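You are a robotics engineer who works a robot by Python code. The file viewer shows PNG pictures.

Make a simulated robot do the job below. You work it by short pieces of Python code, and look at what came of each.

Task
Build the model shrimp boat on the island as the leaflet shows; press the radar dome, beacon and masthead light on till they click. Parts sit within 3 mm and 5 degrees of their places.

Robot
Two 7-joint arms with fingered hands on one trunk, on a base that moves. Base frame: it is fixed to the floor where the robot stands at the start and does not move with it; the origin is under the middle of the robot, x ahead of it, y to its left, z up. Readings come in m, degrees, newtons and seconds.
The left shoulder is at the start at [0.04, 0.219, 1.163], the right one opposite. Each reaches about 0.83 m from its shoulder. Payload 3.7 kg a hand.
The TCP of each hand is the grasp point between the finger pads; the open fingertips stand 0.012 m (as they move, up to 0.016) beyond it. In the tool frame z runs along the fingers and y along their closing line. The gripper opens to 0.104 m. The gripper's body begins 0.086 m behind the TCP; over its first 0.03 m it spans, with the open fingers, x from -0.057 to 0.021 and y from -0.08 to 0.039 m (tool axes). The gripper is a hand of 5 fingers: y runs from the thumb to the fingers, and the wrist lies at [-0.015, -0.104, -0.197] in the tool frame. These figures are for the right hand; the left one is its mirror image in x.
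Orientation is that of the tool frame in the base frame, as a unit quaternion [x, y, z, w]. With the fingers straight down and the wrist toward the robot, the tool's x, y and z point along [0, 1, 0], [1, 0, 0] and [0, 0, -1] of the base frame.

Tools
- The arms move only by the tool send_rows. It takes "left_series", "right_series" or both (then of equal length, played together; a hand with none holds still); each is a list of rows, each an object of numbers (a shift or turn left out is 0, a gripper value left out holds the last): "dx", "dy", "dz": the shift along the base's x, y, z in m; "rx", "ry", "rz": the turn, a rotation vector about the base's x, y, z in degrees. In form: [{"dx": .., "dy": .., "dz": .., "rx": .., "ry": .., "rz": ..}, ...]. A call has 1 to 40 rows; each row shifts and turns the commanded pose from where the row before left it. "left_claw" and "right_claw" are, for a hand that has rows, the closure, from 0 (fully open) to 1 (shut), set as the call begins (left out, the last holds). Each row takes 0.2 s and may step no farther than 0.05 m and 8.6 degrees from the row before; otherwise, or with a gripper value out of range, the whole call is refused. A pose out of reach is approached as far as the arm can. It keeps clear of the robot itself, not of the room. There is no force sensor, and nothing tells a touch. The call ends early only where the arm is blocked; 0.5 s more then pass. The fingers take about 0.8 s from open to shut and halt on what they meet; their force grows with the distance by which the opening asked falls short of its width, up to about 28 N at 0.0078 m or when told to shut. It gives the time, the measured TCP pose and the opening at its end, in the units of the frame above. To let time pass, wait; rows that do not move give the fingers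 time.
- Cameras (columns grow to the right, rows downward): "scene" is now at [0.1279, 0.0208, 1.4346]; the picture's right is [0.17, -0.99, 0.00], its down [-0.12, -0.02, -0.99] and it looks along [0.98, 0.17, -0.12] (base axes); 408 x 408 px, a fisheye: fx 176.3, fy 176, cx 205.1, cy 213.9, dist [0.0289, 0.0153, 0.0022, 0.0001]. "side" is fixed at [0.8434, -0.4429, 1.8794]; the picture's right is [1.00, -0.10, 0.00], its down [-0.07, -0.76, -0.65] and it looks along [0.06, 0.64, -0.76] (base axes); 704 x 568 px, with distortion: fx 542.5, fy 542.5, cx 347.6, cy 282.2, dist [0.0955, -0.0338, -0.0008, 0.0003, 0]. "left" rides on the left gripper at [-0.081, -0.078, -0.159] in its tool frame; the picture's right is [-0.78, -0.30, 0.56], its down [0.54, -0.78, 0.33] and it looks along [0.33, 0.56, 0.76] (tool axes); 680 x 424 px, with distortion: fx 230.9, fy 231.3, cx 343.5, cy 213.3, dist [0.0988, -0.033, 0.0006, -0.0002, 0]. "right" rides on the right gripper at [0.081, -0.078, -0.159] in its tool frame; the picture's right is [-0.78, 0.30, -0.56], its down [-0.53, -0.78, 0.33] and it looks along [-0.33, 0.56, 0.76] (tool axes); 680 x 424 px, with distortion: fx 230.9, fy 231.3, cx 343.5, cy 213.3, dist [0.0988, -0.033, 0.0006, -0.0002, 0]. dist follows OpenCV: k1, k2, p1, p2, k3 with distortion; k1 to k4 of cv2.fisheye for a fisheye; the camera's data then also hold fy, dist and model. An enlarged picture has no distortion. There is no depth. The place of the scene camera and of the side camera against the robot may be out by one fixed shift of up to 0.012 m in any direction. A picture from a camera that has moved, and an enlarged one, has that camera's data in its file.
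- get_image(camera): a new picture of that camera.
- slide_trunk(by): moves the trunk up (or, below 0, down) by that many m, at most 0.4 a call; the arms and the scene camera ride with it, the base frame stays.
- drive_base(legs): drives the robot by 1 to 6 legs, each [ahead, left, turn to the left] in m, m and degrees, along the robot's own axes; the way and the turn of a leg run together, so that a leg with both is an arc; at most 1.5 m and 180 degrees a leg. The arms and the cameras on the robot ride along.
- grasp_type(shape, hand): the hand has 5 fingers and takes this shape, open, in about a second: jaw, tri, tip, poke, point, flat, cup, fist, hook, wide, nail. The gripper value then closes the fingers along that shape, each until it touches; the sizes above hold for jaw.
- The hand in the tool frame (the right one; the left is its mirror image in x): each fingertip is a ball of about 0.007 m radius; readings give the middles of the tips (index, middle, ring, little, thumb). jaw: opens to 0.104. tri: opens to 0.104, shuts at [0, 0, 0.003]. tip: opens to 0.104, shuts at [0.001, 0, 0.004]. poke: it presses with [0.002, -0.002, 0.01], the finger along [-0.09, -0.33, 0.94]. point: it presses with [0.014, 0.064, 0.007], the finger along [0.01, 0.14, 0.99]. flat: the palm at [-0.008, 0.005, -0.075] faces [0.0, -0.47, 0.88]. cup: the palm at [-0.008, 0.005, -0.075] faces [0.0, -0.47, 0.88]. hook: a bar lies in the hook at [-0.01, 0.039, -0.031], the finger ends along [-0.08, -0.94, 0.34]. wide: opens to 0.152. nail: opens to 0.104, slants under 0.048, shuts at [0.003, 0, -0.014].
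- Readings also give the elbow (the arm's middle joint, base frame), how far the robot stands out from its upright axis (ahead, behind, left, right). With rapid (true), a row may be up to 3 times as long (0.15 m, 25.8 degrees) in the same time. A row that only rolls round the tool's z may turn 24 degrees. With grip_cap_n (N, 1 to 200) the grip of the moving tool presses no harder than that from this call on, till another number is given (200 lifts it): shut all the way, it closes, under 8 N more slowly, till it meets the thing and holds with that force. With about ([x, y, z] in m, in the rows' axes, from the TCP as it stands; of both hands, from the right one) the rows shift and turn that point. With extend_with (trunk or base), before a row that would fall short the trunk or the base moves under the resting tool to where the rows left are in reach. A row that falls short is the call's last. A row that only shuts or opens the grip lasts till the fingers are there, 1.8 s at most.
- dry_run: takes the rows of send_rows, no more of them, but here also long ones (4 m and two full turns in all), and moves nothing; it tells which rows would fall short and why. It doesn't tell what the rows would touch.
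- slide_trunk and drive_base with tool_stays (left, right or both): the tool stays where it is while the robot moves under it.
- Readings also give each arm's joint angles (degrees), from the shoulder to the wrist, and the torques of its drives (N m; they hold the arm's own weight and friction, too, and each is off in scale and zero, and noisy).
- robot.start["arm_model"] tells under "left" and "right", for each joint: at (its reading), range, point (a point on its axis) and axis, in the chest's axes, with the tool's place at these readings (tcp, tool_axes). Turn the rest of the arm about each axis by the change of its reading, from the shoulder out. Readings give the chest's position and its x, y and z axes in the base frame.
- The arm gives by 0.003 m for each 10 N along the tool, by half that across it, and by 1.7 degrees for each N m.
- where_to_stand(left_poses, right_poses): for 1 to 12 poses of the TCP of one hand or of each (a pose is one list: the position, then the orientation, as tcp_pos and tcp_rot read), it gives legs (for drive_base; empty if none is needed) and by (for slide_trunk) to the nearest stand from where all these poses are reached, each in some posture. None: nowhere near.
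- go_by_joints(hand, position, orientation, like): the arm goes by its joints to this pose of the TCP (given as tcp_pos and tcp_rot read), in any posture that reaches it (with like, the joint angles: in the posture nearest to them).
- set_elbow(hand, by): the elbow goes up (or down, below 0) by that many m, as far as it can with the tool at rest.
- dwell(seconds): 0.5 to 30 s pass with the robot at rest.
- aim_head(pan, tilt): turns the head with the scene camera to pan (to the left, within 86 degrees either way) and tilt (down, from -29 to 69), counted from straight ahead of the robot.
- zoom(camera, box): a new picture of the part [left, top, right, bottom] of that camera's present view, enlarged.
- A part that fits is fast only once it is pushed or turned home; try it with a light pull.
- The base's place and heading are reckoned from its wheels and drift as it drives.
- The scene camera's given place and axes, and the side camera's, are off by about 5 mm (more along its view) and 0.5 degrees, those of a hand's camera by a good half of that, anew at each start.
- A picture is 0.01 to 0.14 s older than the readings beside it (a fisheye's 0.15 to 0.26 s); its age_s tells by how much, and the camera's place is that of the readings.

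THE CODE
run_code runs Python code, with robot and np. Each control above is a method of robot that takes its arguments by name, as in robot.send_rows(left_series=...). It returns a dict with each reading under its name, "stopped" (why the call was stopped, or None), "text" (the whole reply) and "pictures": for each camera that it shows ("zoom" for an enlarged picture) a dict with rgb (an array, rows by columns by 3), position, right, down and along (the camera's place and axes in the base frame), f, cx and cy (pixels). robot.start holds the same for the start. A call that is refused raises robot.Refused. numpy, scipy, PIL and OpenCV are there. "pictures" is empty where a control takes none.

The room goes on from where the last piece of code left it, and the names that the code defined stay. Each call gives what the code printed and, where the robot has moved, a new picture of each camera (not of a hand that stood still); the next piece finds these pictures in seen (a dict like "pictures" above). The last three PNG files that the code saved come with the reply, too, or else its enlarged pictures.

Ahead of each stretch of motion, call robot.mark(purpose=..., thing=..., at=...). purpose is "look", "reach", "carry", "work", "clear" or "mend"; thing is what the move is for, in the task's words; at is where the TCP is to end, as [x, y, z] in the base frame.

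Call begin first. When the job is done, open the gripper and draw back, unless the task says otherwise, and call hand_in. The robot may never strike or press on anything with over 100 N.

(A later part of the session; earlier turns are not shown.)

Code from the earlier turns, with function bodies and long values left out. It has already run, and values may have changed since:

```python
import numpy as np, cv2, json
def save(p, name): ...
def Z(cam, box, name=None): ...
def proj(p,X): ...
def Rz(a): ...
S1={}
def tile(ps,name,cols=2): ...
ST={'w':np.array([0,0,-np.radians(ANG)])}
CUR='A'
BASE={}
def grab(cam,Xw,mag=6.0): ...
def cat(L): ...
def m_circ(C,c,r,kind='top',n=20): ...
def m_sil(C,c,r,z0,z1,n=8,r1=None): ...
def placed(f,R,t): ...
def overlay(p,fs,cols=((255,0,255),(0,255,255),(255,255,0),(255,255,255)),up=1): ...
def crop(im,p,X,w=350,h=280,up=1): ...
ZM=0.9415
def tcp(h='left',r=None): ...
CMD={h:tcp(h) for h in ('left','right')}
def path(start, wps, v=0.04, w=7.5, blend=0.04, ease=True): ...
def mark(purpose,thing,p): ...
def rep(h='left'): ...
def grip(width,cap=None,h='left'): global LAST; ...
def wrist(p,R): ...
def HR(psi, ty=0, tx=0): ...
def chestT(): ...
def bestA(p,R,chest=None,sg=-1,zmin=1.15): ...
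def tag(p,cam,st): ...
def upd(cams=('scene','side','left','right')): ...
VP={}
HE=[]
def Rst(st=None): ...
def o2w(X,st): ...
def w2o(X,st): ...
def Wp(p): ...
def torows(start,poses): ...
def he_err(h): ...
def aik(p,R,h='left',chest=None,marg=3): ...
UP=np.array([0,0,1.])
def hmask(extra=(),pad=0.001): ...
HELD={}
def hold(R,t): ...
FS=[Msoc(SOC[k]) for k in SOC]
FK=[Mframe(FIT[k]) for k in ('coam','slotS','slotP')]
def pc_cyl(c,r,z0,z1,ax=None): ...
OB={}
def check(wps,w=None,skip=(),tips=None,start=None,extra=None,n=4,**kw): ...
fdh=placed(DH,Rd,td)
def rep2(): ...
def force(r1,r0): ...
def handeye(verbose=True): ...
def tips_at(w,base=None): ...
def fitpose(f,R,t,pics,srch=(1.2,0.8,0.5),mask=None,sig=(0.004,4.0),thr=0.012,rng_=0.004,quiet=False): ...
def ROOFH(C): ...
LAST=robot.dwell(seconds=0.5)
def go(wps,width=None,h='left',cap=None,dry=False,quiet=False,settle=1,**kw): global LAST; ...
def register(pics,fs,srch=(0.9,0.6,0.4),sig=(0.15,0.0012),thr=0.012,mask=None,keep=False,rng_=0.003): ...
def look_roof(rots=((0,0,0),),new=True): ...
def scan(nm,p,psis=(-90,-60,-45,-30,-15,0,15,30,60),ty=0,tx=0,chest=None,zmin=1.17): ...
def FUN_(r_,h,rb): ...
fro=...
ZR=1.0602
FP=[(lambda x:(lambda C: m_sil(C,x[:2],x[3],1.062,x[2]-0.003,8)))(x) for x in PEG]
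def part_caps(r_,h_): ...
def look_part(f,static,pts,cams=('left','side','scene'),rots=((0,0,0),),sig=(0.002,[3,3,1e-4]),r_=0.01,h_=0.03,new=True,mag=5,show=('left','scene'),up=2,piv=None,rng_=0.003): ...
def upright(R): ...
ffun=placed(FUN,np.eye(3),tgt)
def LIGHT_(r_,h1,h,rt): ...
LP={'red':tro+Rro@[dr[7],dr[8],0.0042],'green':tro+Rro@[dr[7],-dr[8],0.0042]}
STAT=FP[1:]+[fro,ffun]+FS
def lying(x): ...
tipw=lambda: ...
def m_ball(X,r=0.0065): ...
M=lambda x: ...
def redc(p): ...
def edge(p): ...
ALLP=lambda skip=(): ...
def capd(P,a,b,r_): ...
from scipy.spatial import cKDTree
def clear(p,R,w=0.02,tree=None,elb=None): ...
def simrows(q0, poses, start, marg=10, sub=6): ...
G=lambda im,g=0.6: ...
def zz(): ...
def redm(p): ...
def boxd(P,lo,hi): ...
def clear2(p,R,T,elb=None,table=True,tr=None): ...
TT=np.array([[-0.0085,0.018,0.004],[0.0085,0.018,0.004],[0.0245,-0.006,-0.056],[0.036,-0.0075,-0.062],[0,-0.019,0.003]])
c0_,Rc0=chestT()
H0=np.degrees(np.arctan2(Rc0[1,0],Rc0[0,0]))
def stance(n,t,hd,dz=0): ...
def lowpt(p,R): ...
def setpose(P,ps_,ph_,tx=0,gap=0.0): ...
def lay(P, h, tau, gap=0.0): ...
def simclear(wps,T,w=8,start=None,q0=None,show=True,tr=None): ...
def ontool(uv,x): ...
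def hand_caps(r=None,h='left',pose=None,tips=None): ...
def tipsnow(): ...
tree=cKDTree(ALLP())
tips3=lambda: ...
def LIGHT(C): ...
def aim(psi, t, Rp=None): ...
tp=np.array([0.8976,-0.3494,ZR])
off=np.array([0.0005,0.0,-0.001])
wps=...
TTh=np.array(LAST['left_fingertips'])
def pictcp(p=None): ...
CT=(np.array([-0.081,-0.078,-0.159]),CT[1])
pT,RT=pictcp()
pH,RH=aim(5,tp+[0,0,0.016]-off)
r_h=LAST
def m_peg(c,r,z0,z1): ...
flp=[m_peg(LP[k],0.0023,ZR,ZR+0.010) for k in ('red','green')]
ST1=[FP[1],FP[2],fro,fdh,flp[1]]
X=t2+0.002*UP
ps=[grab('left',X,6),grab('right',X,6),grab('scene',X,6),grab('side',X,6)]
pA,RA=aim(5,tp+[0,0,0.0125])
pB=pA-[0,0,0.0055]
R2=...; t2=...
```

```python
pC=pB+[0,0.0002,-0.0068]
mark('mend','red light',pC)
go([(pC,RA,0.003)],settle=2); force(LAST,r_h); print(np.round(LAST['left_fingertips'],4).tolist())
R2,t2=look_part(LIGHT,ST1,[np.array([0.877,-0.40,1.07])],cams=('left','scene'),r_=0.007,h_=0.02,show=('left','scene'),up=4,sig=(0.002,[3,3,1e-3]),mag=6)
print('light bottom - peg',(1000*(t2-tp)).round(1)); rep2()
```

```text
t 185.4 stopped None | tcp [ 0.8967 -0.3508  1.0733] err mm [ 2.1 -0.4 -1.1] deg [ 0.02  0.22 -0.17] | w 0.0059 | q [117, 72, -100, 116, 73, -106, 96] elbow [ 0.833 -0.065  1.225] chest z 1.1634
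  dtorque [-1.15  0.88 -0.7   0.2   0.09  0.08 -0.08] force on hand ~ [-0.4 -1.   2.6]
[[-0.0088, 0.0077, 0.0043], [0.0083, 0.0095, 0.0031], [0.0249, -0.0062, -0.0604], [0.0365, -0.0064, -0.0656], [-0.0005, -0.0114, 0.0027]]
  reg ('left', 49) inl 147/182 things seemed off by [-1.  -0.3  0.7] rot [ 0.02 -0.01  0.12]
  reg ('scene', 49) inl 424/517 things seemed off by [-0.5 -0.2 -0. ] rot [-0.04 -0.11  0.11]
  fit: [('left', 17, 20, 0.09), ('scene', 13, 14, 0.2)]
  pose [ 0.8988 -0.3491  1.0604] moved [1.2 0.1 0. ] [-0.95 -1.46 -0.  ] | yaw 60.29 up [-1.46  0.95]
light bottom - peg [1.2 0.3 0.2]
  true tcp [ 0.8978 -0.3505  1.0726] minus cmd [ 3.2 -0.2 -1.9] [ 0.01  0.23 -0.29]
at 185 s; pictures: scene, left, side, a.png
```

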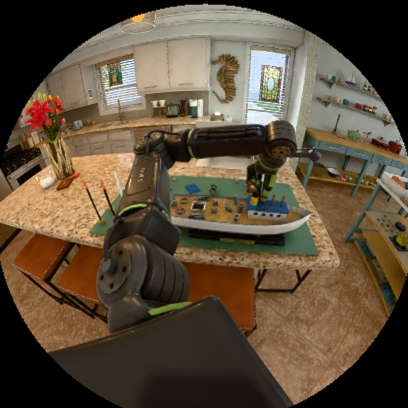

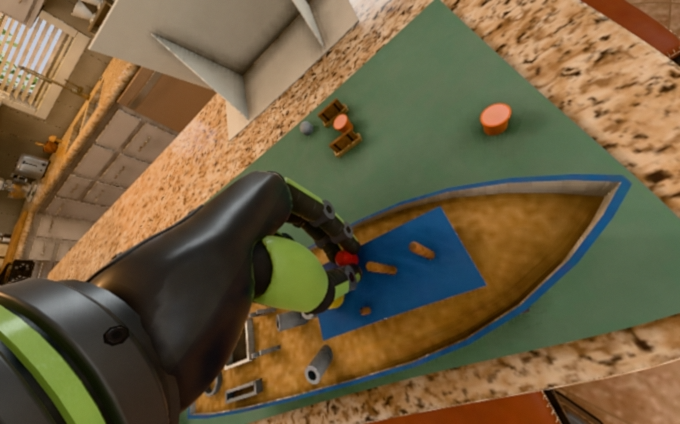

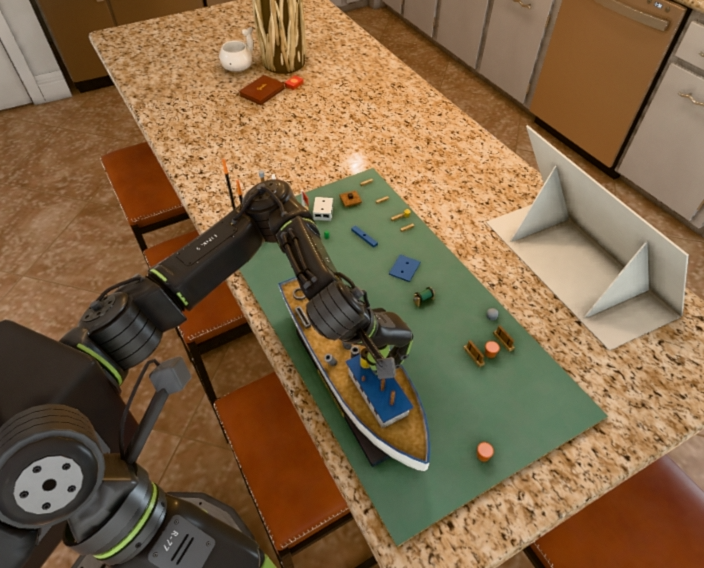

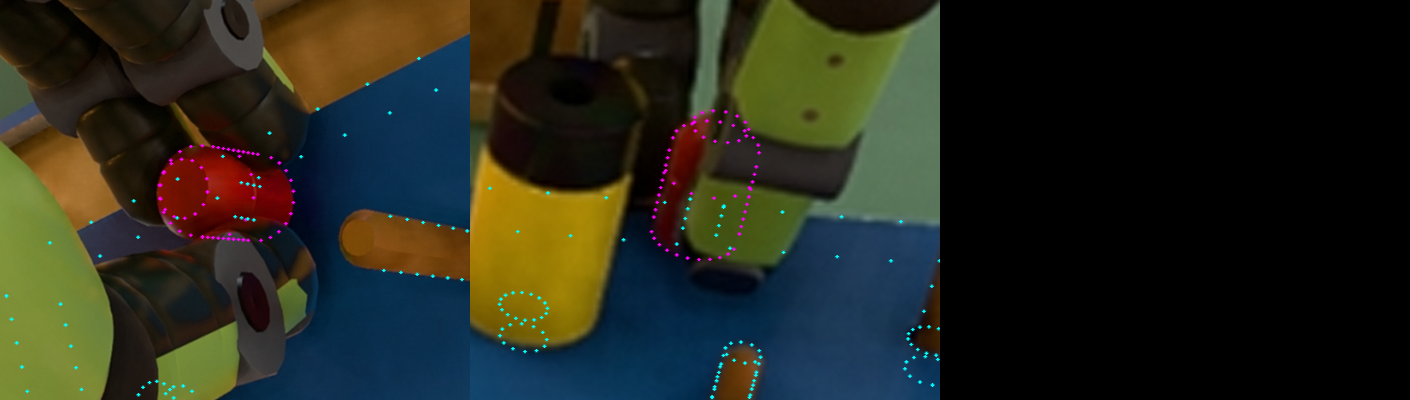

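```python
def bm(p,psis,ch,txs=(0,),zmin=1.15,ty=0):
    b=(-9,None,None)
    for tx in txs:
        for ps_ in psis:
            r=bestA(np.array(p),HR(ps_,ty,tx),ch,zmin=zmin)
            if r is not None and r[3]-tx*0.5>b[0]: b=(r[3]-tx*0.5,ps_,tx)
    return '--' if b[1] is None else '%d@%d%s'%(b[0],b[1],'/%d'%b[2] if b[2] else '')
AP=(-60,-30,0,30,60)
TASKS=[('green',(1.0068,0.0881,0.956),AP,(0,)),('greenP',(0.858,-0.349,1.085),(-10,0,10),(0,)),('wh',(1.04,0.1715,0.96),(58,),(0,)),('whP',(0.877,-0.394,1.12),(-90,),(0,)),('wr',(1.1176,-0.0854,0.942),(-55,),(0,)),('wrP',(0.877,-0.394,1.11),(0,),(0,)),
('dome',(1.2064,-0.2861,0.956),AP,(0,10,20)),('domeP',(0.877,-0.379,1.125),(-90,-45,0),(0,)),('beacon',(0.7995,0.1171,0.96),(0,30,60,90),(0,)),('hatch',(1.1198,0.1756,0.96),(-8,82,-98),(0,10,20)),('hatchP',(0.879,-0.158,1.055),(0,-90),(0,)),
('winch',(1.105,-0.181,0.97),(0,-90),(0,)),('door2',(1.186,-0.348,0.975),(0,),(0,10,20)),('basA',(1.004,-0.5186,0.965),AP,(0,10)),('basB',(1.146,-0.359,0.965),AP,(0,10)),('ringS',(0.8525,-0.104,1.05),(0,-90),(0,)),('slotS',(0.832,-0.16,1.06),(0,),(0,)),
('mast',(0.913,0.141,1.12),AP,(0,)),('mastP',(0.878,-0.285,1.22),(-90,-45,0),(0,)),('ct',(1.086,0.045,0.95),(8,),(0,)),('ctP',(0.878,-0.285,1.22),(-90,),(0,)),('ml',(1.2153,0.06,0.956),AP,(0,10,20)),('outB',(0.833,0.219,1.13),AP,(0,)),('flag',(0.9916,0.182,1.02),AP,(0,)),('flagP',(0.879,-0.079,1.11),(-90,0,90),(0,))]
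STS=[(-0.246,-35),(-0.246,-25),(-0.17,-35),(-0.17,-25),(-0.10,-45),(-0.10,-35),(-0.10,-25)]
print('%-8s'%'',*['%-11s'%str(s) for s in STS])
for nm,p,psis,txs in TASKS:
    print('%-8s'%nm,*['%-11s'%bm(p,psis,stance(0.342,t_,hd),txs) for t_,hd in STS])
```

```text
(-0.246, -35) (-0.246, -25) (-0.17, -35) (-0.17, -25) (-0.1, -45) (-0.1, -35) (-0.1, -25)
green    25@60       61@-30      23@60       62@-30      14@60       54@-60      57@-30     
greenP   30@-10      36@-10      33@-10      36@-10      31@-10      34@-10      30@-10     
wh       35@58       39@58       30@58       34@58       --          27@58       31@58      
whP      47@-90      46@-90      49@-90      42@-90      50@-90      44@-90      25@-90     
wr       32@-55      --          38@-55      --          52@-55      37@-55      --         
wrP      29@0        33@0        31@0        29@0        28@0        29@0        15@0       
dome     26@0/20     --          --          --          8@-30/20    --          --         
domeP    47@-90      48@-45      49@-90      45@-45      49@-90      47@-90      32@-45     
beacon   --          --          --          --          --          --          8@60       
hatch    31@-8/10    29@-8/20    51@-8/10    48@-8/20    26@82       57@-8/10    53@-8/10   
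hatchP   39@-90      43@-90      41@-90      47@-90      37@-90      45@-90      49@-90     
winch    52@0        53@0        49@0        46@0        47@0        49@0        29@0       
door2    24@0/20     --          --          --          --          --          --         
basA     46@-60/10   26@-60/10   24@-30/10   --          15@-30/10   --          --         
basB     35@-30/10   --          --          --          8@-30/10    --          --         
ringS    --          40@-90      34@-90      41@-90      8@0         35@-90      43@-90     
slotS    6@0         13@0        11@0        19@0        12@0        20@0        28@0       
mast     --          17@-60      --          24@-60      --          --          33@-30     
mastP    34@-90      38@-45      37@-45      41@-45      38@-90      40@-45      43@-45     
ct       60@8        58@8        55@8        54@8        51@8        51@8        52@8       
ctP      34@-90      34@-90      37@-90      36@-90      38@-90      39@-90      37@-90     
ml       25@30/20    --          33@0/20     14@0/20     45@0/20     37@0/20     18@0/20    
outB     --          --          --          --          --          --          --         
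flag     23@-60      46@-30      --          50@-30      --          13@60       53@-30     
flagP    --          32@-90      31@-90      38@-90      12@0        40@-90      42@-90
at 185 s; pictures: none, as the robot has not moved
```

```python
HD=list(range(-65,6,5))
def okh(p,psis,ch,txs):
    for tx in txs:
        for ps_ in psis:
            r=bestA(np.array(p),HR(ps_,0,tx),ch,zmin=1.15)
            if r is not None and r[3]>=14: return '#' if tx==0 else str(tx//10)
    return '.'
TS=(-0.246,-0.17,-0.10)
print('%-8s'%'',*['%-17s'%('t=%.2f -65..5'%t_) for t_ in TS])
for nm,p,psis,txs in TASKS:
    print('%-8s'%nm,*['%-17s'%''.join(okh(p,psis,stance(0.342,t_,hd),txs) for hd in HD) for t_ in TS])
```

```text
t=-0.25 -65..5    t=-0.17 -65..5    t=-0.10 -65..5   
green    ......#########   .....##########   ....###########  
greenP   ..#############   .############..   ###########....  
wh       ......#######..   ......########.   .....#########.  
whP      .############..   ###########....   #########......  
wr       ...#####.......   ...#####.......   ..######.......  
wrP      ..###########..   ###########....   #########......  
dome     ####1122.......   ###112.........   #1122..........  
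domeP    .##############   #############..   ###########....  
beacon   ...........####   ..........#####   ..........#####  
hatch    1.#1##11122....   ..2#######112..   ..#########112.  
hatchP   ......#########   .....##########   ...############  
winch    .###########...   .#########.....   #########......  
door2    ####112........   ##1122.........   112............  
basA     #########1.....   ######1........   ###11..........  
basB     ######11.......   #####1.........   ###1...........  
ringS    ........#######   ......#########   .....##########  
slotS    .........######   .......########   .....##########  
mast     ........#######   ........#######   ........#######  
mastP    ..#############   .#############.   #############..  
ct       ......#######..   .....########..   ....#########..  
ctP      ..############.   .############..   ###########....  
ml       .2211122.......   1###11122......   1####1122......  
outB     ..........#####   ..........#####   ..........#####  
flag     ......#########   .......########   .......########  
flagP    .......########   ......#########   .....##########
at 185 s; pictures: none, as the robot has not moved
```

```python
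pR,RR=tcp('right'); CMD['right']=(pR,RR); print(pR,np.degrees(np.arctan2(RR[1,1],RR[0,1])))
B0=c0_[:2]
def turned(p,R,dh):
    D=Rz(dh); return np.r_[B0,0]+D@(p-np.r_[B0,0]),D@R
b=BASE['right']
for yaw in (0,30,45,60):
    p1=np.r_[B0,0]+Rz(H0)@np.array([0.30,-0.33,0])+[0,0,pR[2]-0.03]; R1=Rz(yaw)@RR
    s=''
    for hd in (-32,-12):
        p2,R2_=turned(p1,R1,hd-H0); q=dict(Wp(b)); D=R2_@RR.T; q.update(position=p2+D@(q['position']-pR),right=D@q['right'],down=D@q['down'],along=D@q['along'])
        s+=' | hd%d tcp %s '%(hd,p2.round(2))+str([proj(q,X).round().astype(int).tolist() for X in ([0.877,-0.39,1.1],[0.878,-0.285,1.2],[0.879,-0.1,1.04])])
    print(yaw,s); go([(p1,R1)],h='right',dry=True)
```

```text
[ 0.5799 -0.5897  1.3066] -53.71229785421601
0  | hd-32 tcp [ 0.42 -0.68  1.28] [[35, -47], [5704, 4917], [16664, 8485]] | hd-12 tcp [ 0.57 -0.63  1.28] [[162, 28], [79, -94], [98, 50]]
11 every row is in reach
right 
30  | hd-32 tcp [ 0.42 -0.68  1.28] [[229, -14], [179, -137], [80, -94]] | hd-12 tcp [ 0.57 -0.63  1.28] [[294, 79], [273, -30], [179, -28]]
11 every row is in reach
right 
45  | hd-32 tcp [ 0.42 -0.68  1.28] [[300, 31], [280, -75], [188, -65]] | hd-12 tcp [ 0.57 -0.63  1.28] [[337, 109], [338, 21], [264, 15]]
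11 right hand would fall short: row 11 (row 11: joint 6, 7 at its end (1 is at the shoulder); short by 0.011 m and 1.0 degrees; another posture of the arm reaches the last pose; with extend_with the robot looks for a place from which the rows are in reach)
right 
60  | hd-32 tcp [ 0.42 -0.68  1.28] [[351, 73], [352, -10], [278, -10]] | hd-12 tcp [ 0.57 -0.63  1.28] [[370, 140], [386, 68], [323, 58]]
11 right hand would fall short: row 9, 10, 11 (row 9: joint 6, 7 at its end (1 is at the shoulder); short by 0.014 m and 2.0 degrees; another posture of the arm reaches the last pose; with extend_with the robot looks for a place from which the rows are in reach)
right
at 185 s; pictures: scene, side
```

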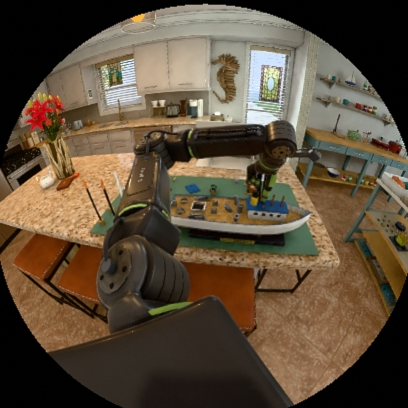

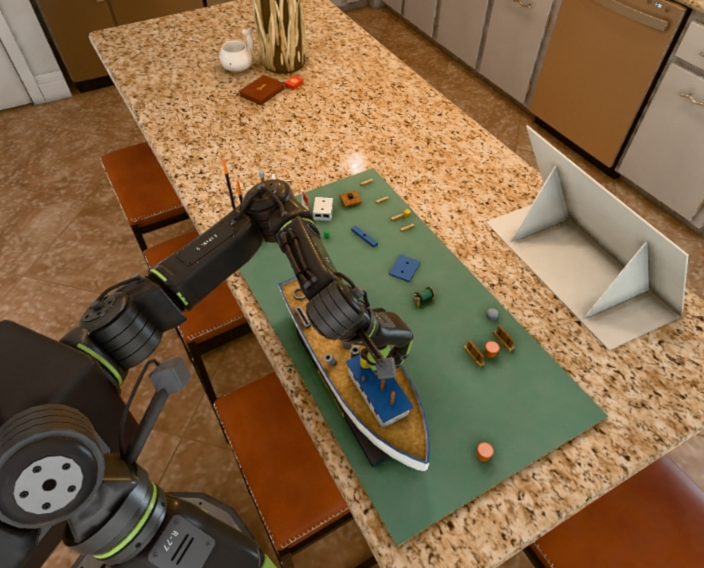

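```python
for rel,yaw,tx,z in (((0.42,-0.33),55,25,1.22),((0.42,-0.33),65,30,1.20),((0.44,-0.31),60,35,1.20)):
    p1=np.r_[B0,0]+Rz(H0)@np.array([rel[0],rel[1],0])+[0,0,z]; R1=HR(H0+yaw,0,tx)
    s=''
    for hd in (-50,-32,-12):
        p2,R2_=turned(p1,R1,hd-H0); q=dict(Wp(b)); D=R2_@RR.T; q.update(position=p2+D@(q['position']-pR),right=D@q['right'],down=D@q['down'],along=D@q['along'])
        s+='\n   hd%d tcp %s cam %s '%(hd,p2.round(2),q['position'].round(2))+str([proj(q,X).round().astype(int).tolist() for X in ([0.877,-0.39,1.1],[0.878,-0.285,1.2],[0.879,-0.1,1.04])])
    print(rel,yaw,tx,s); go([(p1,R1)],h='right',dry=True)
```

```text
(0.42, -0.33) 55 25 
   hd-50 tcp [ 0.36 -0.78  1.22] cam [ 0.22 -0.72  1.33] [[203, 49], [172, -38], [70, -26]]
   hd-32 tcp [ 0.52 -0.75  1.22] cam [ 0.37 -0.73  1.33] [[251, 103], [236, 25], [152, 34]]
   hd-12 tcp [ 0.68 -0.66  1.22] cam [ 0.54 -0.69  1.33] [[285, 161], [286, 86], [217, 95]]
11 right hand would fall short: row 8, 9, 10, 11 (row 8: joint 7 at its end (1 is at the shoulder); short by 0.015 m and 3.0 degrees; another posture of the arm reaches the last pose; with extend_with the robot looks for a place from which the rows are in reach)
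right 
(0.42, -0.33) 65 30 
   hd-50 tcp [ 0.36 -0.78  1.2 ] cam [ 0.2  -0.74  1.3 ] [[244, 91], [228, 24], [143, 30]]
   hd-32 tcp [ 0.52 -0.75  1.2 ] cam [ 0.36 -0.76  1.3 ] [[280, 133], [274, 71], [204, 80]]
   hd-12 tcp [ 0.68 -0.66  1.2 ] cam [ 0.54 -0.72  1.3 ] [[305, 181], [312, 116], [251, 128]]
12 right hand would fall short: row 8, 9, 10, 11, 12 (row 8: joint 7 at its end (1 is at the shoulder); short by 0.018 m and 4.0 degrees; another posture of the arm reaches the last pose; with extend_with the robot looks for a place from which the rows are in reach)
right 
(0.44, -0.31) 60 35 
   hd-50 tcp [ 0.39 -0.78  1.2 ] cam [ 0.23 -0.74  1.28] [[205, 92], [181, 18], [79, 24]]
   hd-32 tcp [ 0.55 -0.74  1.2 ] cam [ 0.38 -0.75  1.28] [[248, 137], [238, 70], [156, 80]]
   hd-12 tcp [ 0.71 -0.64  1.2 ] cam [ 0.55 -0.7   1.28] [[281, 187], [283, 117], [215, 132]]
12 right hand would fall short: row 8, 9, 10, 11, 12 (row 8: joint 7 at its end (1 is at the shoulder); short by 0.007 m and 1.0 degrees; another posture of the arm reaches the last pose; with extend_with the robot looks for a place from which the rows are in reach)
right
at 185 s; pictures: scene, side
```

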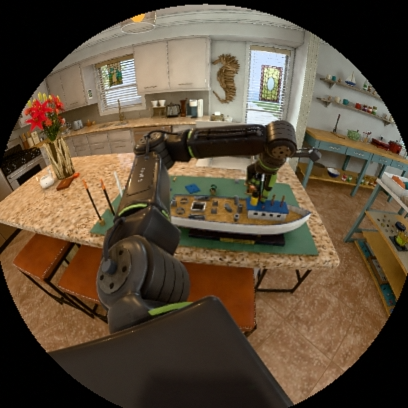

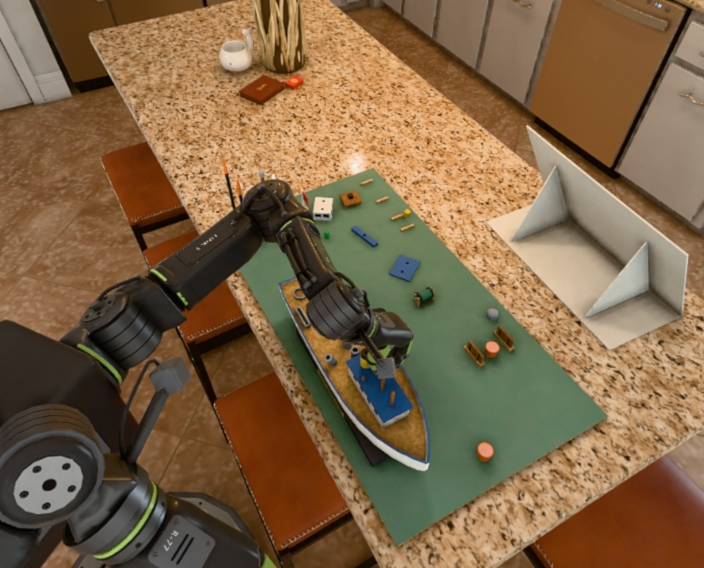

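```python
import io,contextlib
def quiet(f,*a,**k):
    with contextlib.redirect_stdout(io.StringIO()): return f(*a,**k)
for rel,yaw,ty,tx,z in (((0.45,-0.32),35,0,45,1.20),((0.45,-0.32),45,0,45,1.20),((0.45,-0.32),30,15,40,1.20),((0.45,-0.32),20,25,40,1.20),((0.45,-0.32),40,15,45,1.20)):
    p1=np.r_[B0,0]+Rz(H0)@np.array([rel[0],rel[1],0])+[0,0,z]; R1=HR(H0+yaw,ty,tx)
    s=''
    for hd in (-32,-12):
        p2,R2_=turned(p1,R1,hd-H0); q=dict(Wp(b)); D=R2_@RR.T; q.update(position=p2+D@(q['position']-pR),right=D@q['right'],down=D@q['down'],along=D@q['along'])
        s+='\n   hd%d tcp %s cam %s '%(hd,p2.round(2),q['position'].round(2))+str([proj(q,X).round().astype(int).tolist() for X in ([0.877,-0.39,1.1],[0.878,-0.285,1.2],[0.879,-0.1,1.04])])
    print(rel,yaw,ty,tx,quiet(go,[(p1,R1)],h='right',dry=True),s)
```

```text
(0.45, -0.32) 35 0 45 False 
   hd-32 tcp [ 0.55 -0.76  1.2 ] cam [ 0.39 -0.69  1.26] [[95, 99], [53, -7], [29, 73]]
   hd-12 tcp [ 0.72 -0.65  1.2 ] cam [ 0.54 -0.65  1.26] [[180, 172], [159, 74], [23, 92]]
(0.45, -0.32) 45 0 45 False 
   hd-32 tcp [ 0.55 -0.76  1.2 ] cam [ 0.38 -0.72  1.26] [[157, 127], [130, 43], [4, 56]]
   hd-12 tcp [ 0.72 -0.65  1.2 ] cam [ 0.54 -0.68  1.26] [[216, 186], [207, 104], [103, 122]]
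(0.45, -0.32) 30 15 40 False 
   hd-32 tcp [ 0.55 -0.76  1.2 ] cam [ 0.39 -0.72  1.28] [[138, 139], [83, 53], [-28, 97]]
   hd-12 tcp [ 0.72 -0.65  1.2 ] cam [ 0.55 -0.67  1.28] [[211, 190], [179, 106], [84, 144]]
(0.45, -0.32) 20 25 40 False 
   hd-32 tcp [ 0.55 -0.76  1.2 ] cam [ 0.39 -0.72  1.28] [[118, 167], [49, 86], [-51, 150]]
   hd-12 tcp [ 0.72 -0.65  1.2 ] cam [ 0.55 -0.67  1.28] [[202, 208], [155, 126], [64, 179]]
(0.45, -0.32) 40 15 45 False 
   hd-32 tcp [ 0.55 -0.76  1.2 ] cam [ 0.38 -0.75  1.27] [[184, 167], [152, 99], [52, 130]]
   hd-12 tcp [ 0.72 -0.65  1.2 ] cam [ 0.55 -0.7   1.27] [[237, 209], [220, 138], [142, 171]]
at 185 s; pictures: scene, side
```

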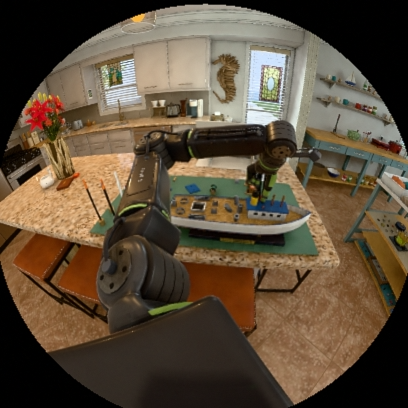

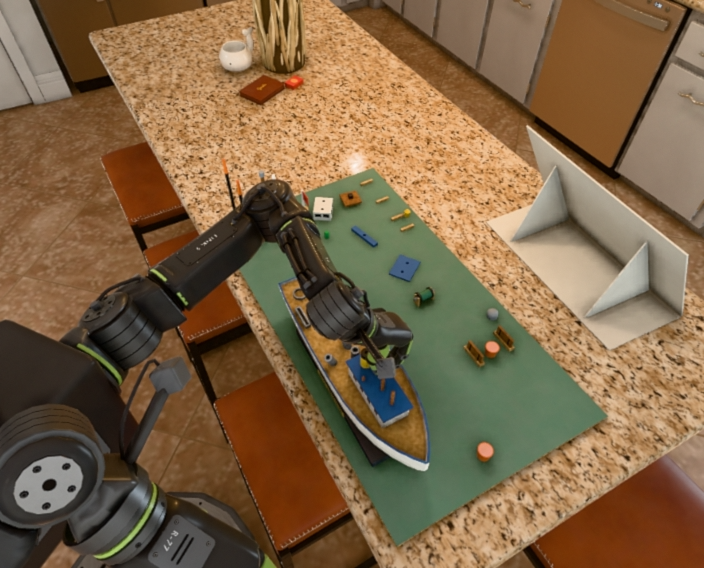

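```python
p1=np.r_[B0,0]+Rz(H0)@np.array([0.34,-0.32,0])+[0,0,1.27]
for yaw,tx in ((30,15),(25,10),(20,0),(0,0)):
    R1=HR(H0+yaw,0,tx)
    if quiet(go,[(p1,R1)],h='right',dry=True): break
print(yaw,tx)
p0,R0=CMD['left']
wl=[(p0+[0,0,0.025],R0,0.01),(p0+[0,0.0,0.07],HR(0),0.02)]
check(wl,tips=tips_at(0.016,TTh),n=4)
mark('clear','red light',wl[-1][0])
grip(0.016,cap=3)
pl_=path(CMD['left'],wl); pr_=path(CMD['right'],[(p1,R1)],v=0.045)
rl=torows(CMD['left'],pl_); rr=torows(CMD['right'],pr_); n=max(len(rl),len(rr))
rl+=[{'dx':0.0}]*(n-len(rl)); rr+=[{'dx':0.0}]*(n-len(rr))
LAST=robot.send_rows(left_series=rl,right_series=rr); CMD['left']=pl_[-1]; CMD['right']=pr_[-1]; rep(); rep('right')
upd(); X=tp+0.008*UP
ps=[grab('left',X,6),grab('scene',X,6),grab('side',X,6)]
quiet(register,[ps[0],grab('left',np.array([0.877,-0.40,1.07]),3)],ST1,mask=hmask()); quiet(register,[ps[1]],ST1,mask=hmask())
Rr_,tr_=fitpose(LIGHT,np.eye(3),tp,ps,mask=hmask(),sig=(0.002,[3,3,1e-3])); print((1000*(tr_-tp)).round(1))
tile([crop(overlay(p,[placed(LIGHT,Rr_,tr_)],up=u),p,X,480,400,u) for p,u in zip(ps,(1,3,2))],'a.png',3)
```

```text
30 15
  clearances mm (pose/8,capsule): [('roof', 4, 0, 3), ('lp_red', 4, 0, 3), ('dh', 9, 0, 3), ('funnel', 10, 2, 11)]
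t 186.7 stopped None | tcp [ 0.8966 -0.3507  1.0728] err mm [ 2.  -0.4 -1.6] deg [ 0.04  0.38 -0.17] | w 0.0152 | q [117, 72, -100, 116, 73, -106, 96] elbow [ 0.833 -0.065  1.225] chest z 1.1634
tips [[-0.009, 0.015, 0.0041], [0.0074, 0.0142, 0.0025], [0.0253, -0.0073, -0.0581], [0.0361, -0.0078, -0.0638], [-0.0004, -0.0163, 0.0032]]
t 189.8 stopped None | tcp [ 0.8958 -0.3504  1.1431] err mm [ 1.2 -0.1 -1.4] deg [0.13 0.19 0.13] | w 0.0145 | q [125, 69, -98, 115, 73, -111, 88] elbow [ 0.831 -0.067  1.246] chest z 1.1632
t 189.8 stopped None | tcp [ 0.2823 -0.706   1.2704] err mm [-2.4  3.5  0.4] deg [-0.15  0.2  -0.17] | w 0.1037 | q [131, 84, -74, 113, -67, 87, -170] elbow [-0.038 -0.614  1.211] chest z 1.1632
  fit: [('left', 48, 58, 0.15), ('scene', 55, 62, 0.31), ('side', 55, 59, 0.1)]
  pose [ 0.8971 -0.3493  1.0609] moved [-0.5  0.1  0.7] [ 0.19 -0.83 -0.  ] | yaw -0.00 up [-0.83 -0.19]
[-0.5  0.1  0.7]
at 190 s; pictures: scene, right, left, side, a.png
```

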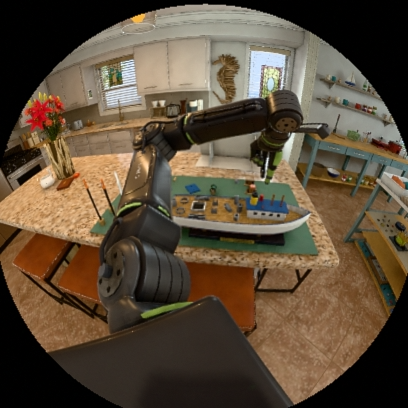

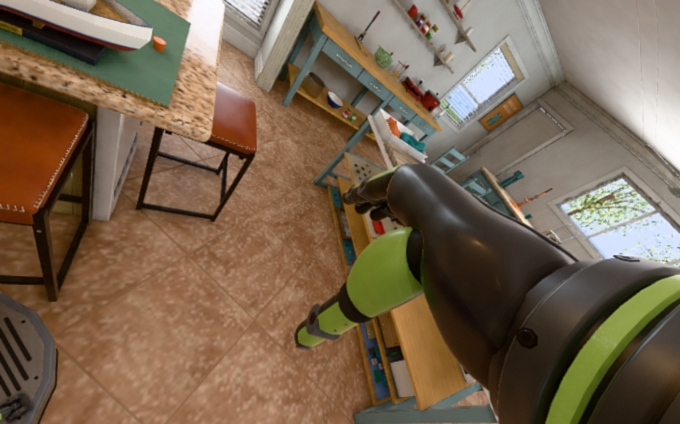

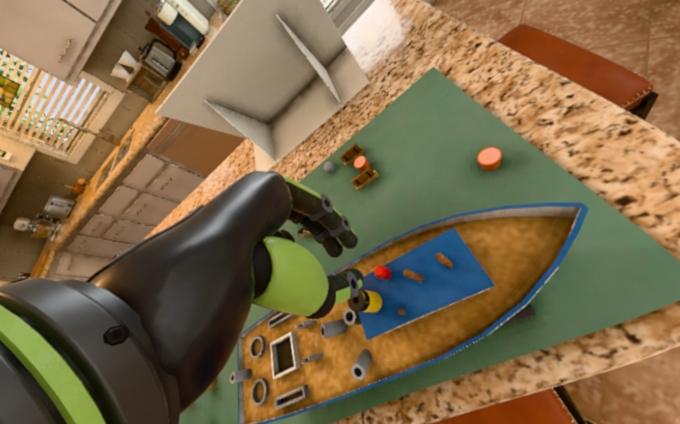

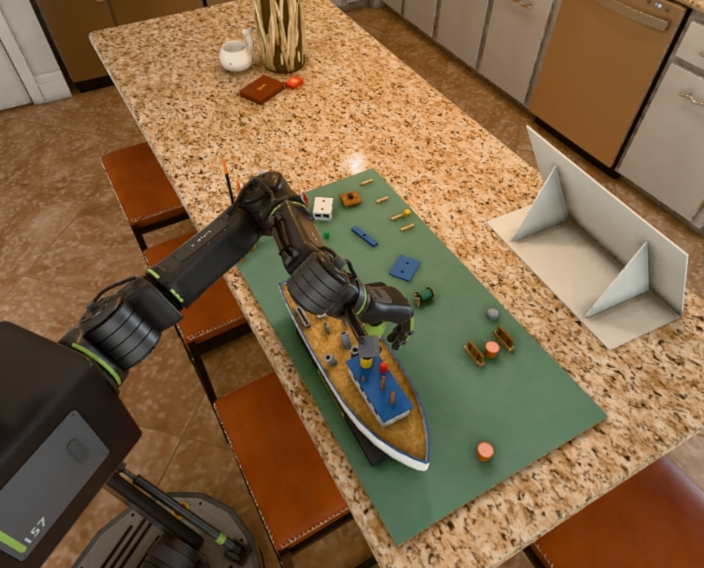

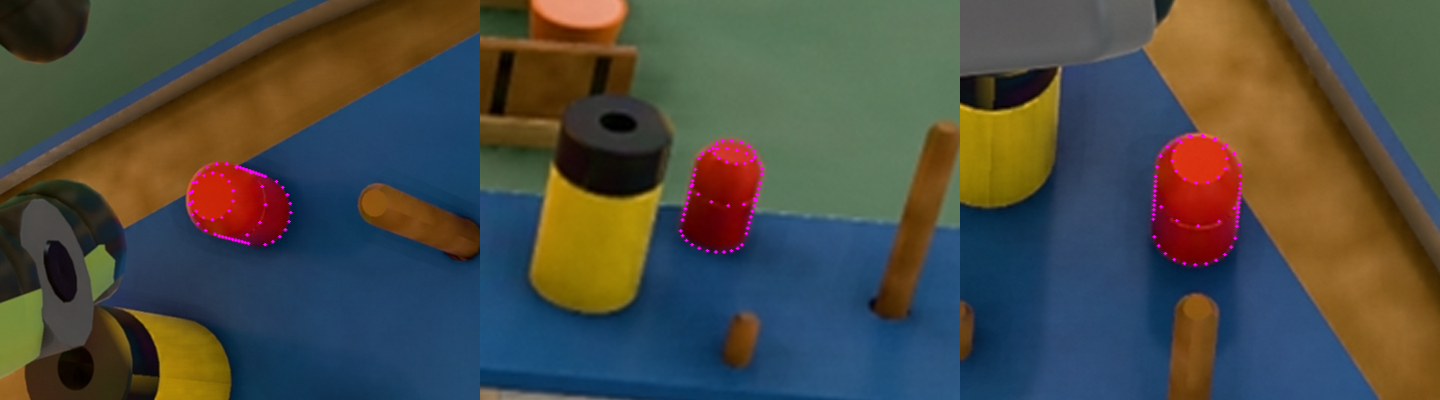

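```python
OB['red']=pc_cyl(tp,0.006,ZR,ZR+0.019); OB.pop('lp_red',None); fred=placed(LIGHT,np.eye(3),tp)
def ring(c,r,z,n=90):
    a=np.linspace(0,2*np.pi,n,endpoint=False); P=np.stack([c[0]+r*np.cos(a),c[1]+r*np.sin(a),0*a+z],1); return lambda C:(P,np.stack([-np.sin(a),np.cos(a),0*a],1),np.ones(n,bool))
pz=tag(Z('side',[60,400,340,568]),'side',CUR); pr=tag(Z('right',[0,100,260,424]),'right',CUR)
tile([overlay(pz,[ring(B0,0.255,0.2),ring(B0,0.255,0.1)]),overlay(pr,[ring(B0,0.255,0.2),ring(B0,0.255,0.1)])],'a.png',2)
print(LAST['stands out'])
```

```text
[0.462, 0.344, 0.577, 0.598]
at 190 s; pictures: a.png
```

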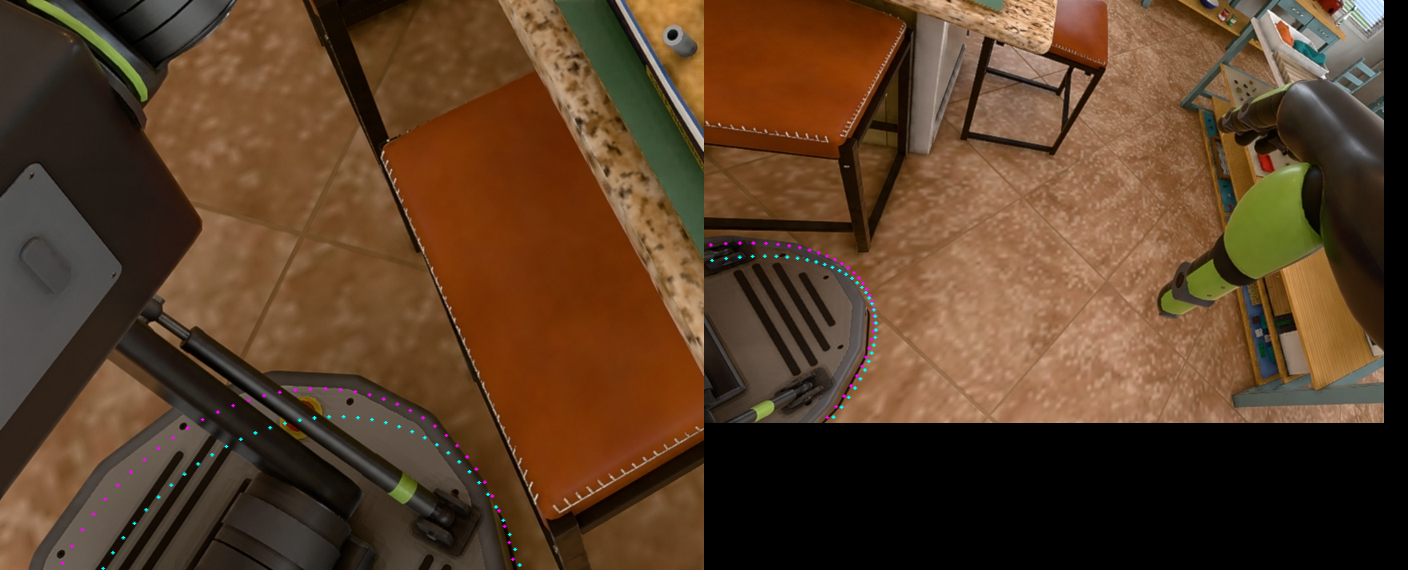

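```python
def newstance(name):
    global CUR
    ST[name]=ST[CUR].copy(); CUR=name
    for h in ('left','right'): CMD[h]=(o2w(CMDO[h][0],CUR),Rst()@CMDO[h][1])
def turn(deg,name,ahead=0,left=0):
    # the arms ride along: the commanded poses keep their place on the robot
    global LAST,CUR
    def basepose(r): x,y,h=r['robot x, y, heading']; return np.array([x,y,0]),Rz(h)
    b0,D0=basepose(LAST); keep={h:(D0.T@(w2o(CMD[h][0],CUR)-b0),D0.T@Rst().T@CMD[h][1]) for h in CMD}
    LAST=robot.drive_base(legs=[[ahead,left,deg]]); b1,D1=basepose(LAST)
    ST[name]=ST[CUR].copy(); CUR=name
    for h in CMD: CMD[h]=(o2w(b1+D1@keep[h][0],CUR),Rst()@D1@keep[h][1])
    print('base',LAST['robot x, y, heading'],'stopped',LAST['stopped']); rep()
cG=np.array([1.0068,0.0881,ZM])
mark('reach','green light',cG+[0,0,0.014])
turn(21,'B')
```

```text
base [0.4145, 0.0857, -17.0] stopped None
t 191.2 stopped None | tcp [ 0.8959 -0.1419  1.1426] err mm [ 2.9 -0.3 -2. ] deg [-0.01  0.29  0.11] | w 0.0145 | q [125, 70, -98, 115, 73, -111, 88] elbow [0.732 0.101 1.245] chest z 1.1619
at 191 s; pictures: scene, right, left, side
```

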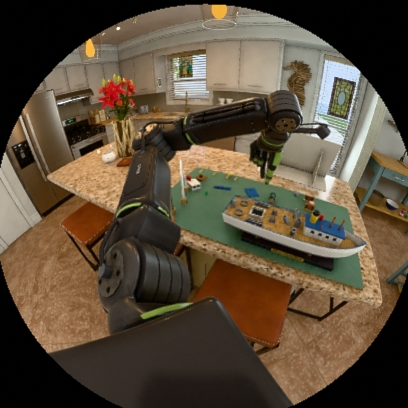

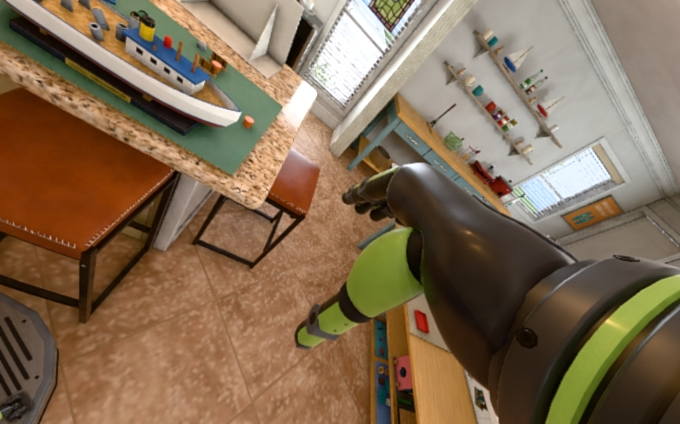

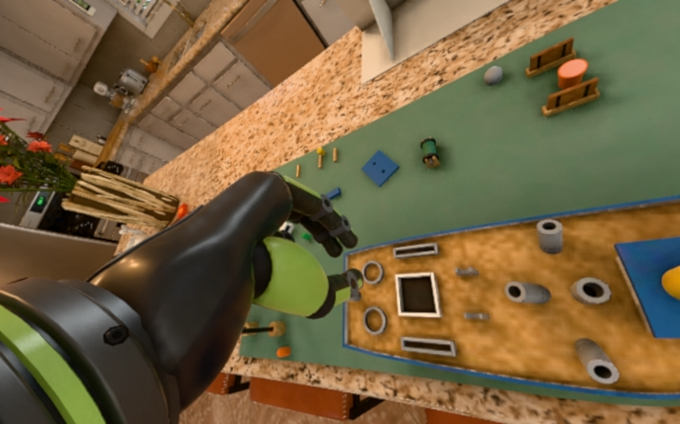

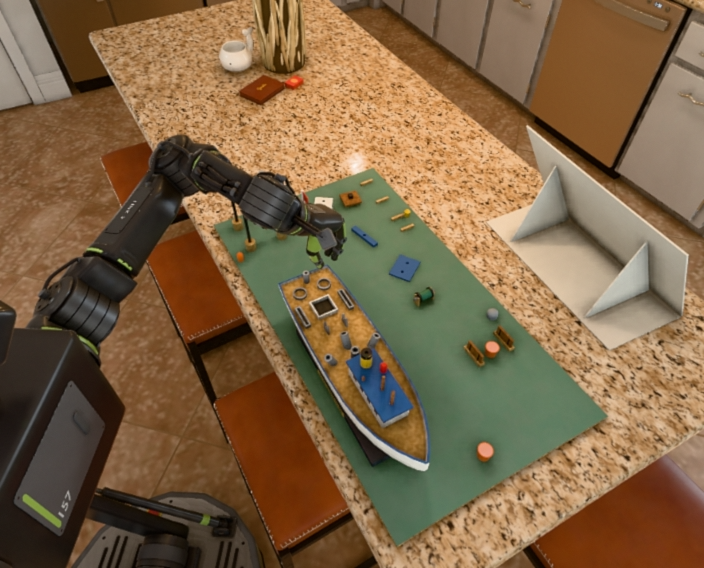

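```python
STERN=list(FS)+list(FK)
def fixstance(lp=None,sp=None,lm=None,sm=None,rng_=0.008):
    upd(); m=hmask(extra=EXTRA())
    if lp: 
        pl=[grab('left',np.array(X),2.5) for X in lp]; register(pl,lm,mask=m,keep=True,rng_=rng_,sig=(0.3,0.004),srch=(1.5,0.9,0.6,0.4))
    if sp:
        psn=[grab('scene',np.array(X),6) for X in sp]; register(psn,sm,mask=m,keep=True,rng_=rng_,sig=(0.3,0.004),srch=(1.5,0.9,0.6,0.4))
    old=ST[CUR].copy(); handeye(); print('stance change',(1000*(ST[CUR]-old)[:2]).round(1),np.degrees((ST[CUR]-old)[2]).round(2))
    for h in HE[-2:]: e,w=he_err(h); print('  ',h['vid'],(1000*e).round(1),np.degrees(w).round(2))
    ims=[overlay(p,[lambda C:cat([g(C) for g in lm])]) for p in (pl if lp else [])[:2]]+[overlay(p,[lambda C:cat([g(C) for g in sm])]) for p in (psn if sp else [])[:2]]
    tile(ims,'a.png',2)
EXTRA=lambda: []
BOAT=STERN+[fro,fdh,ffun,FP[1],FP[2],fred]
fixstance(lp=[(0.879,-0.16,1.03),(0.878,-0.27,1.04)],sp=[(0.878,-0.2,1.04),(0.878,-0.36,1.06)],lm=STERN,sm=BOAT)
```

```text
reg ('left', 51) inl 509/518 things seemed off by [ 0.7 -4.1 -0.1] rot [ 0.04  0.02 -0.36]
  reg ('scene', 51) inl 273/454 things seemed off by [ 2.7  2.4 -1.2] rot [-0.32 -0.13  0.11]
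scale 0.9837 dz 11.3 tilt [0.05 0.13] left [0.36 0.02 0.05] [ 1.6 -0.7  4.1]
stance change [-1.1 -1. ] 0.26
   ('left', 51) [-0.4 -0.8 -0.1] [ 0.04  0.02 -0.09]
   ('scene', 51) [ 1.6  5.2 -1.1] [-0.3  -0.12  0.32]
at 191 s; pictures: a.png
```

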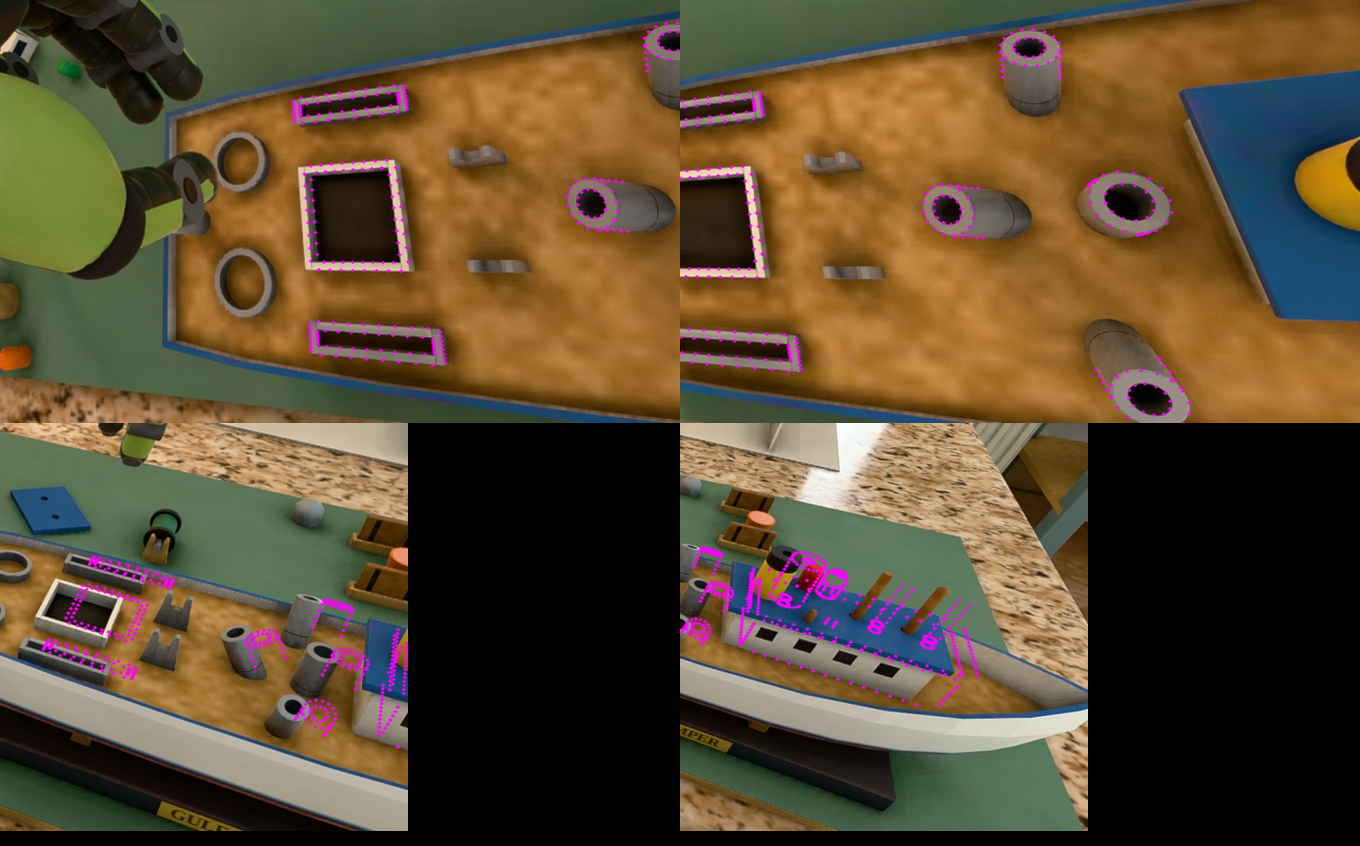

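```python
HE[:]=[h for h in HE if h['vid']!=('scene',51)]; VP.pop(('scene',51),None); old=ST[CUR].copy(); handeye(); print((1000*(ST[CUR]-old)[:2]).round(1),np.degrees((ST[CUR]-old)[2]).round(2)); print(he_err(HE[-1]))
# true heights of the poles
for k,c,top,r_ in (('mastH_rod',(0.9133,0.1412),0.189,0.005),('outA_rod',(0.8345,0.1402),0.203,0.004),('outB_rod',(0.8334,0.2191),0.203,0.004),('flagH_rod',(0.9916,0.1819),0.083,0.003),('boomH_rod',(0.9121,0.2201),0.139,0.004)):
    OB[k]=pc_cyl(c,r_,ZM+0.02,ZM+top)
def retree(skip=()):
    global tree
    tree=cKDTree(ALLP(skip))
retree(['green'])
for ps_ in (-90,-60,-45,-30,-15,0,15,30,45,60):
    R=HR(ps_); p=cG+[0,0,0.0145]; b=bestA(p,R); o,tb=clear2(p,R,TT,None if b is None else b[2]); print(ps_,'cl',round(1000*o.min()),np.argmin(o),None if b is None else (round(b[3]),round(b[0]),b[1].round().astype(int).tolist(),b[2].round(2)))
```

```text
scale 0.9836 dz 11.4 tilt [0.04 0.12] left [0.36 0.03 0.06] [ 1.6 -0.6  4.1]
[ 0.5 -0.9] 0.1
(array([-0.    ,  0.    , -0.0001]), array([ 0.0006,  0.0002, -0.    ]))
-90 cl 1 17 None
-60 cl -14 18 (43, -93, [36, 86, -34, 54, 120, -72, -66], array([0.69, 0.17, 1.15]))
-45 cl 0 16 None
-30 cl -22 16 None
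-15 cl -26 16 None
0 cl -6 16 None
15 cl 16 16 None
30 cl 10 7 None
45 cl -1 7 (35, -87, [83, 89, -87, 90, 53, -80, 83], array([0.68, 0.17, 1.17]))
60 cl 1 7 (28, -84, [108, 84, -114, 86, 55, -87, 97], array([0.7 , 0.16, 1.18]))
at 191 s; pictures: none, as the robot has not moved
```

```python
c0_,Rc0=chestT(); H0=np.degrees(np.arctan2(Rc0[1,0],Rc0[0,0])); B0=c0_[:2]; print(c0_,H0)
def segclear(a,b,r_,tr=None):
    k=max(2,int(np.linalg.norm(b-a)/0.01)); return (tr or tree).query(a+np.linspace(0,1,k)[:,None]*(b-a))[0].min()-r_
def options(p,R,ch,marg=8):
    d,o=aik(p,R,chest=ch); W=wrist(p,R); out=[]
    for x in o:
        if x[1][5]<0 and -125<x[0]<0 and x[1][1]<90 and x[1][2]<60 and x[3]>marg: out.append((x[0],x[3],1000*segclear(W,x[2],0.048),x[1],x[2]))
    return out
def table(p,psis,T,hds,dzs,ty=0,tx=0,t_=None):
    for ps_ in psis:
        R=HR(ps_,ty,tx); o,tb=clear2(np.array(p),R,T); s='psi %4d hand %3d(%2d)'%(ps_,1000*o.min(),np.argmin(o))
        for dz in dzs:
            for hd in hds:
                op=[x for x in options(np.array(p),R,stance(B0[0],t_ or B0[1],hd,dz)) if x[2]>12]
                s+=' | %-14s'%('--' if not op else '%d..%d c%d'%(min(x[0] for x in op),max(x[0] for x in op),max(x[2] for x in op)))
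        print(s)
hds=(-32,-25,-18,-10); print(hds)
print('green'); table(cG+[0,0,0.0145],(10,15,20,25,30),TT,hds,(0,0.06))
retree(['green','wh']); print('wh'); TW=TT.copy(); TW[:2,1]=0.04; TW[4,1]=-0.04; table((1.0402,0.1715,0.96),(58,),TW,hds,(0,0.06)); retree(['green'])
```

```text
[ 0.3409 -0.2446  1.1717] -32.222544492028234
(-32, -25, -18, -10)
green
psi   10 hand   8(16) | --             | --             | --             | --             | --             | --             | --             | --            
psi   15 hand  15(16) | --             | --             | --             | --             | --             | --             | --             | --            
psi   20 hand  16( 8) | --             | --             | --             | --             | --             | --             | --             | -57..-54 c15  
psi   25 hand  13( 8) | --             | --             | --             | -59..-57 c14   | --             | --             | -63..-63 c14   | -66..-54 c21  
psi   30 hand  10( 7) | --             | --             | --             | -66..-57 c20   | --             | -69..-69 c14   | -69..-59 c22   | -72..-54 c27  
wh
psi   58 hand   3( 9) | --             | --             | --             | --             | --             | --             | -57..-54 c13   | -57..-48 c14
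at 191 s; pictures: none, as the robot has not moved
```

```python
def who(p,R,T,n=3,skip=()):
    cs=hand_caps(pose=(p,R),tips=T); out=[]
    for k,P in OB.items():
        if k in skip or np.linalg.norm(P-p,axis=1).min()>0.3: continue
        d=[capd(P,*c) for c in cs]; out.append((round(1000*min(d)),k,int(np.argmin(d))))
    return sorted(out)[:n]
for ps_ in (15,30,45,60,75,90,105): print('green',ps_,who(cG+[0,0,0.0145],HR(ps_),TT,skip=['green']))
for ps_ in (58,-122): print('wh',ps_,who(np.array([1.0402,0.1715,0.96]),HR(ps_),TW,skip=['green','wh']))
for k in ('flagcloth','wh'): print(k,OB[k].min(0),OB[k].max(0))
save(S1['wh'],'a.png'); save(S1['poles'],'b.png')
```

```text
green 15 [(16, 'mastH_rod', 16), (18, 'flagcloth', 8), (26, 'wh', 4)]
green 30 [(10, 'flagcloth', 7), (23, 'wh', 2), (33, 'flagH_rod', 7)]
green 45 [(-1, 'flagcloth', 7), (22, 'wh', 2), (26, 'flagH_rod', 7)]
green 60 [(1, 'flagcloth', 7), (22, 'wh', 0), (29, 'flagH_rod', 7)]
green 75 [(11, 'flagcloth', 4), (22, 'wh', 0), (39, 'flagH', 2)]
green 90 [(12, 'flagcloth', 2), (23, 'wh', 0), (38, 'flagH', 2)]
green 105 [(13, 'flagcloth', 0), (27, 'wh', 0), (37, 'mastH_rod', 7)]
wh 58 [(4, 'flagH_rod', 9), (8, 'flagcloth', 9), (24, 'hatch', 1)]
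wh -122 [(8, 'flagcloth', 0), (25, 'flagH', 1), (27, 'flagH_rod', 0)]
flagcloth [0.9921 0.1499 0.9865] [0.9951 0.1799 1.0105]
wh [1.0071 0.1364 0.9415] [1.0734 0.2066 0.9635]
at 191 s; pictures: a.png, b.png
```

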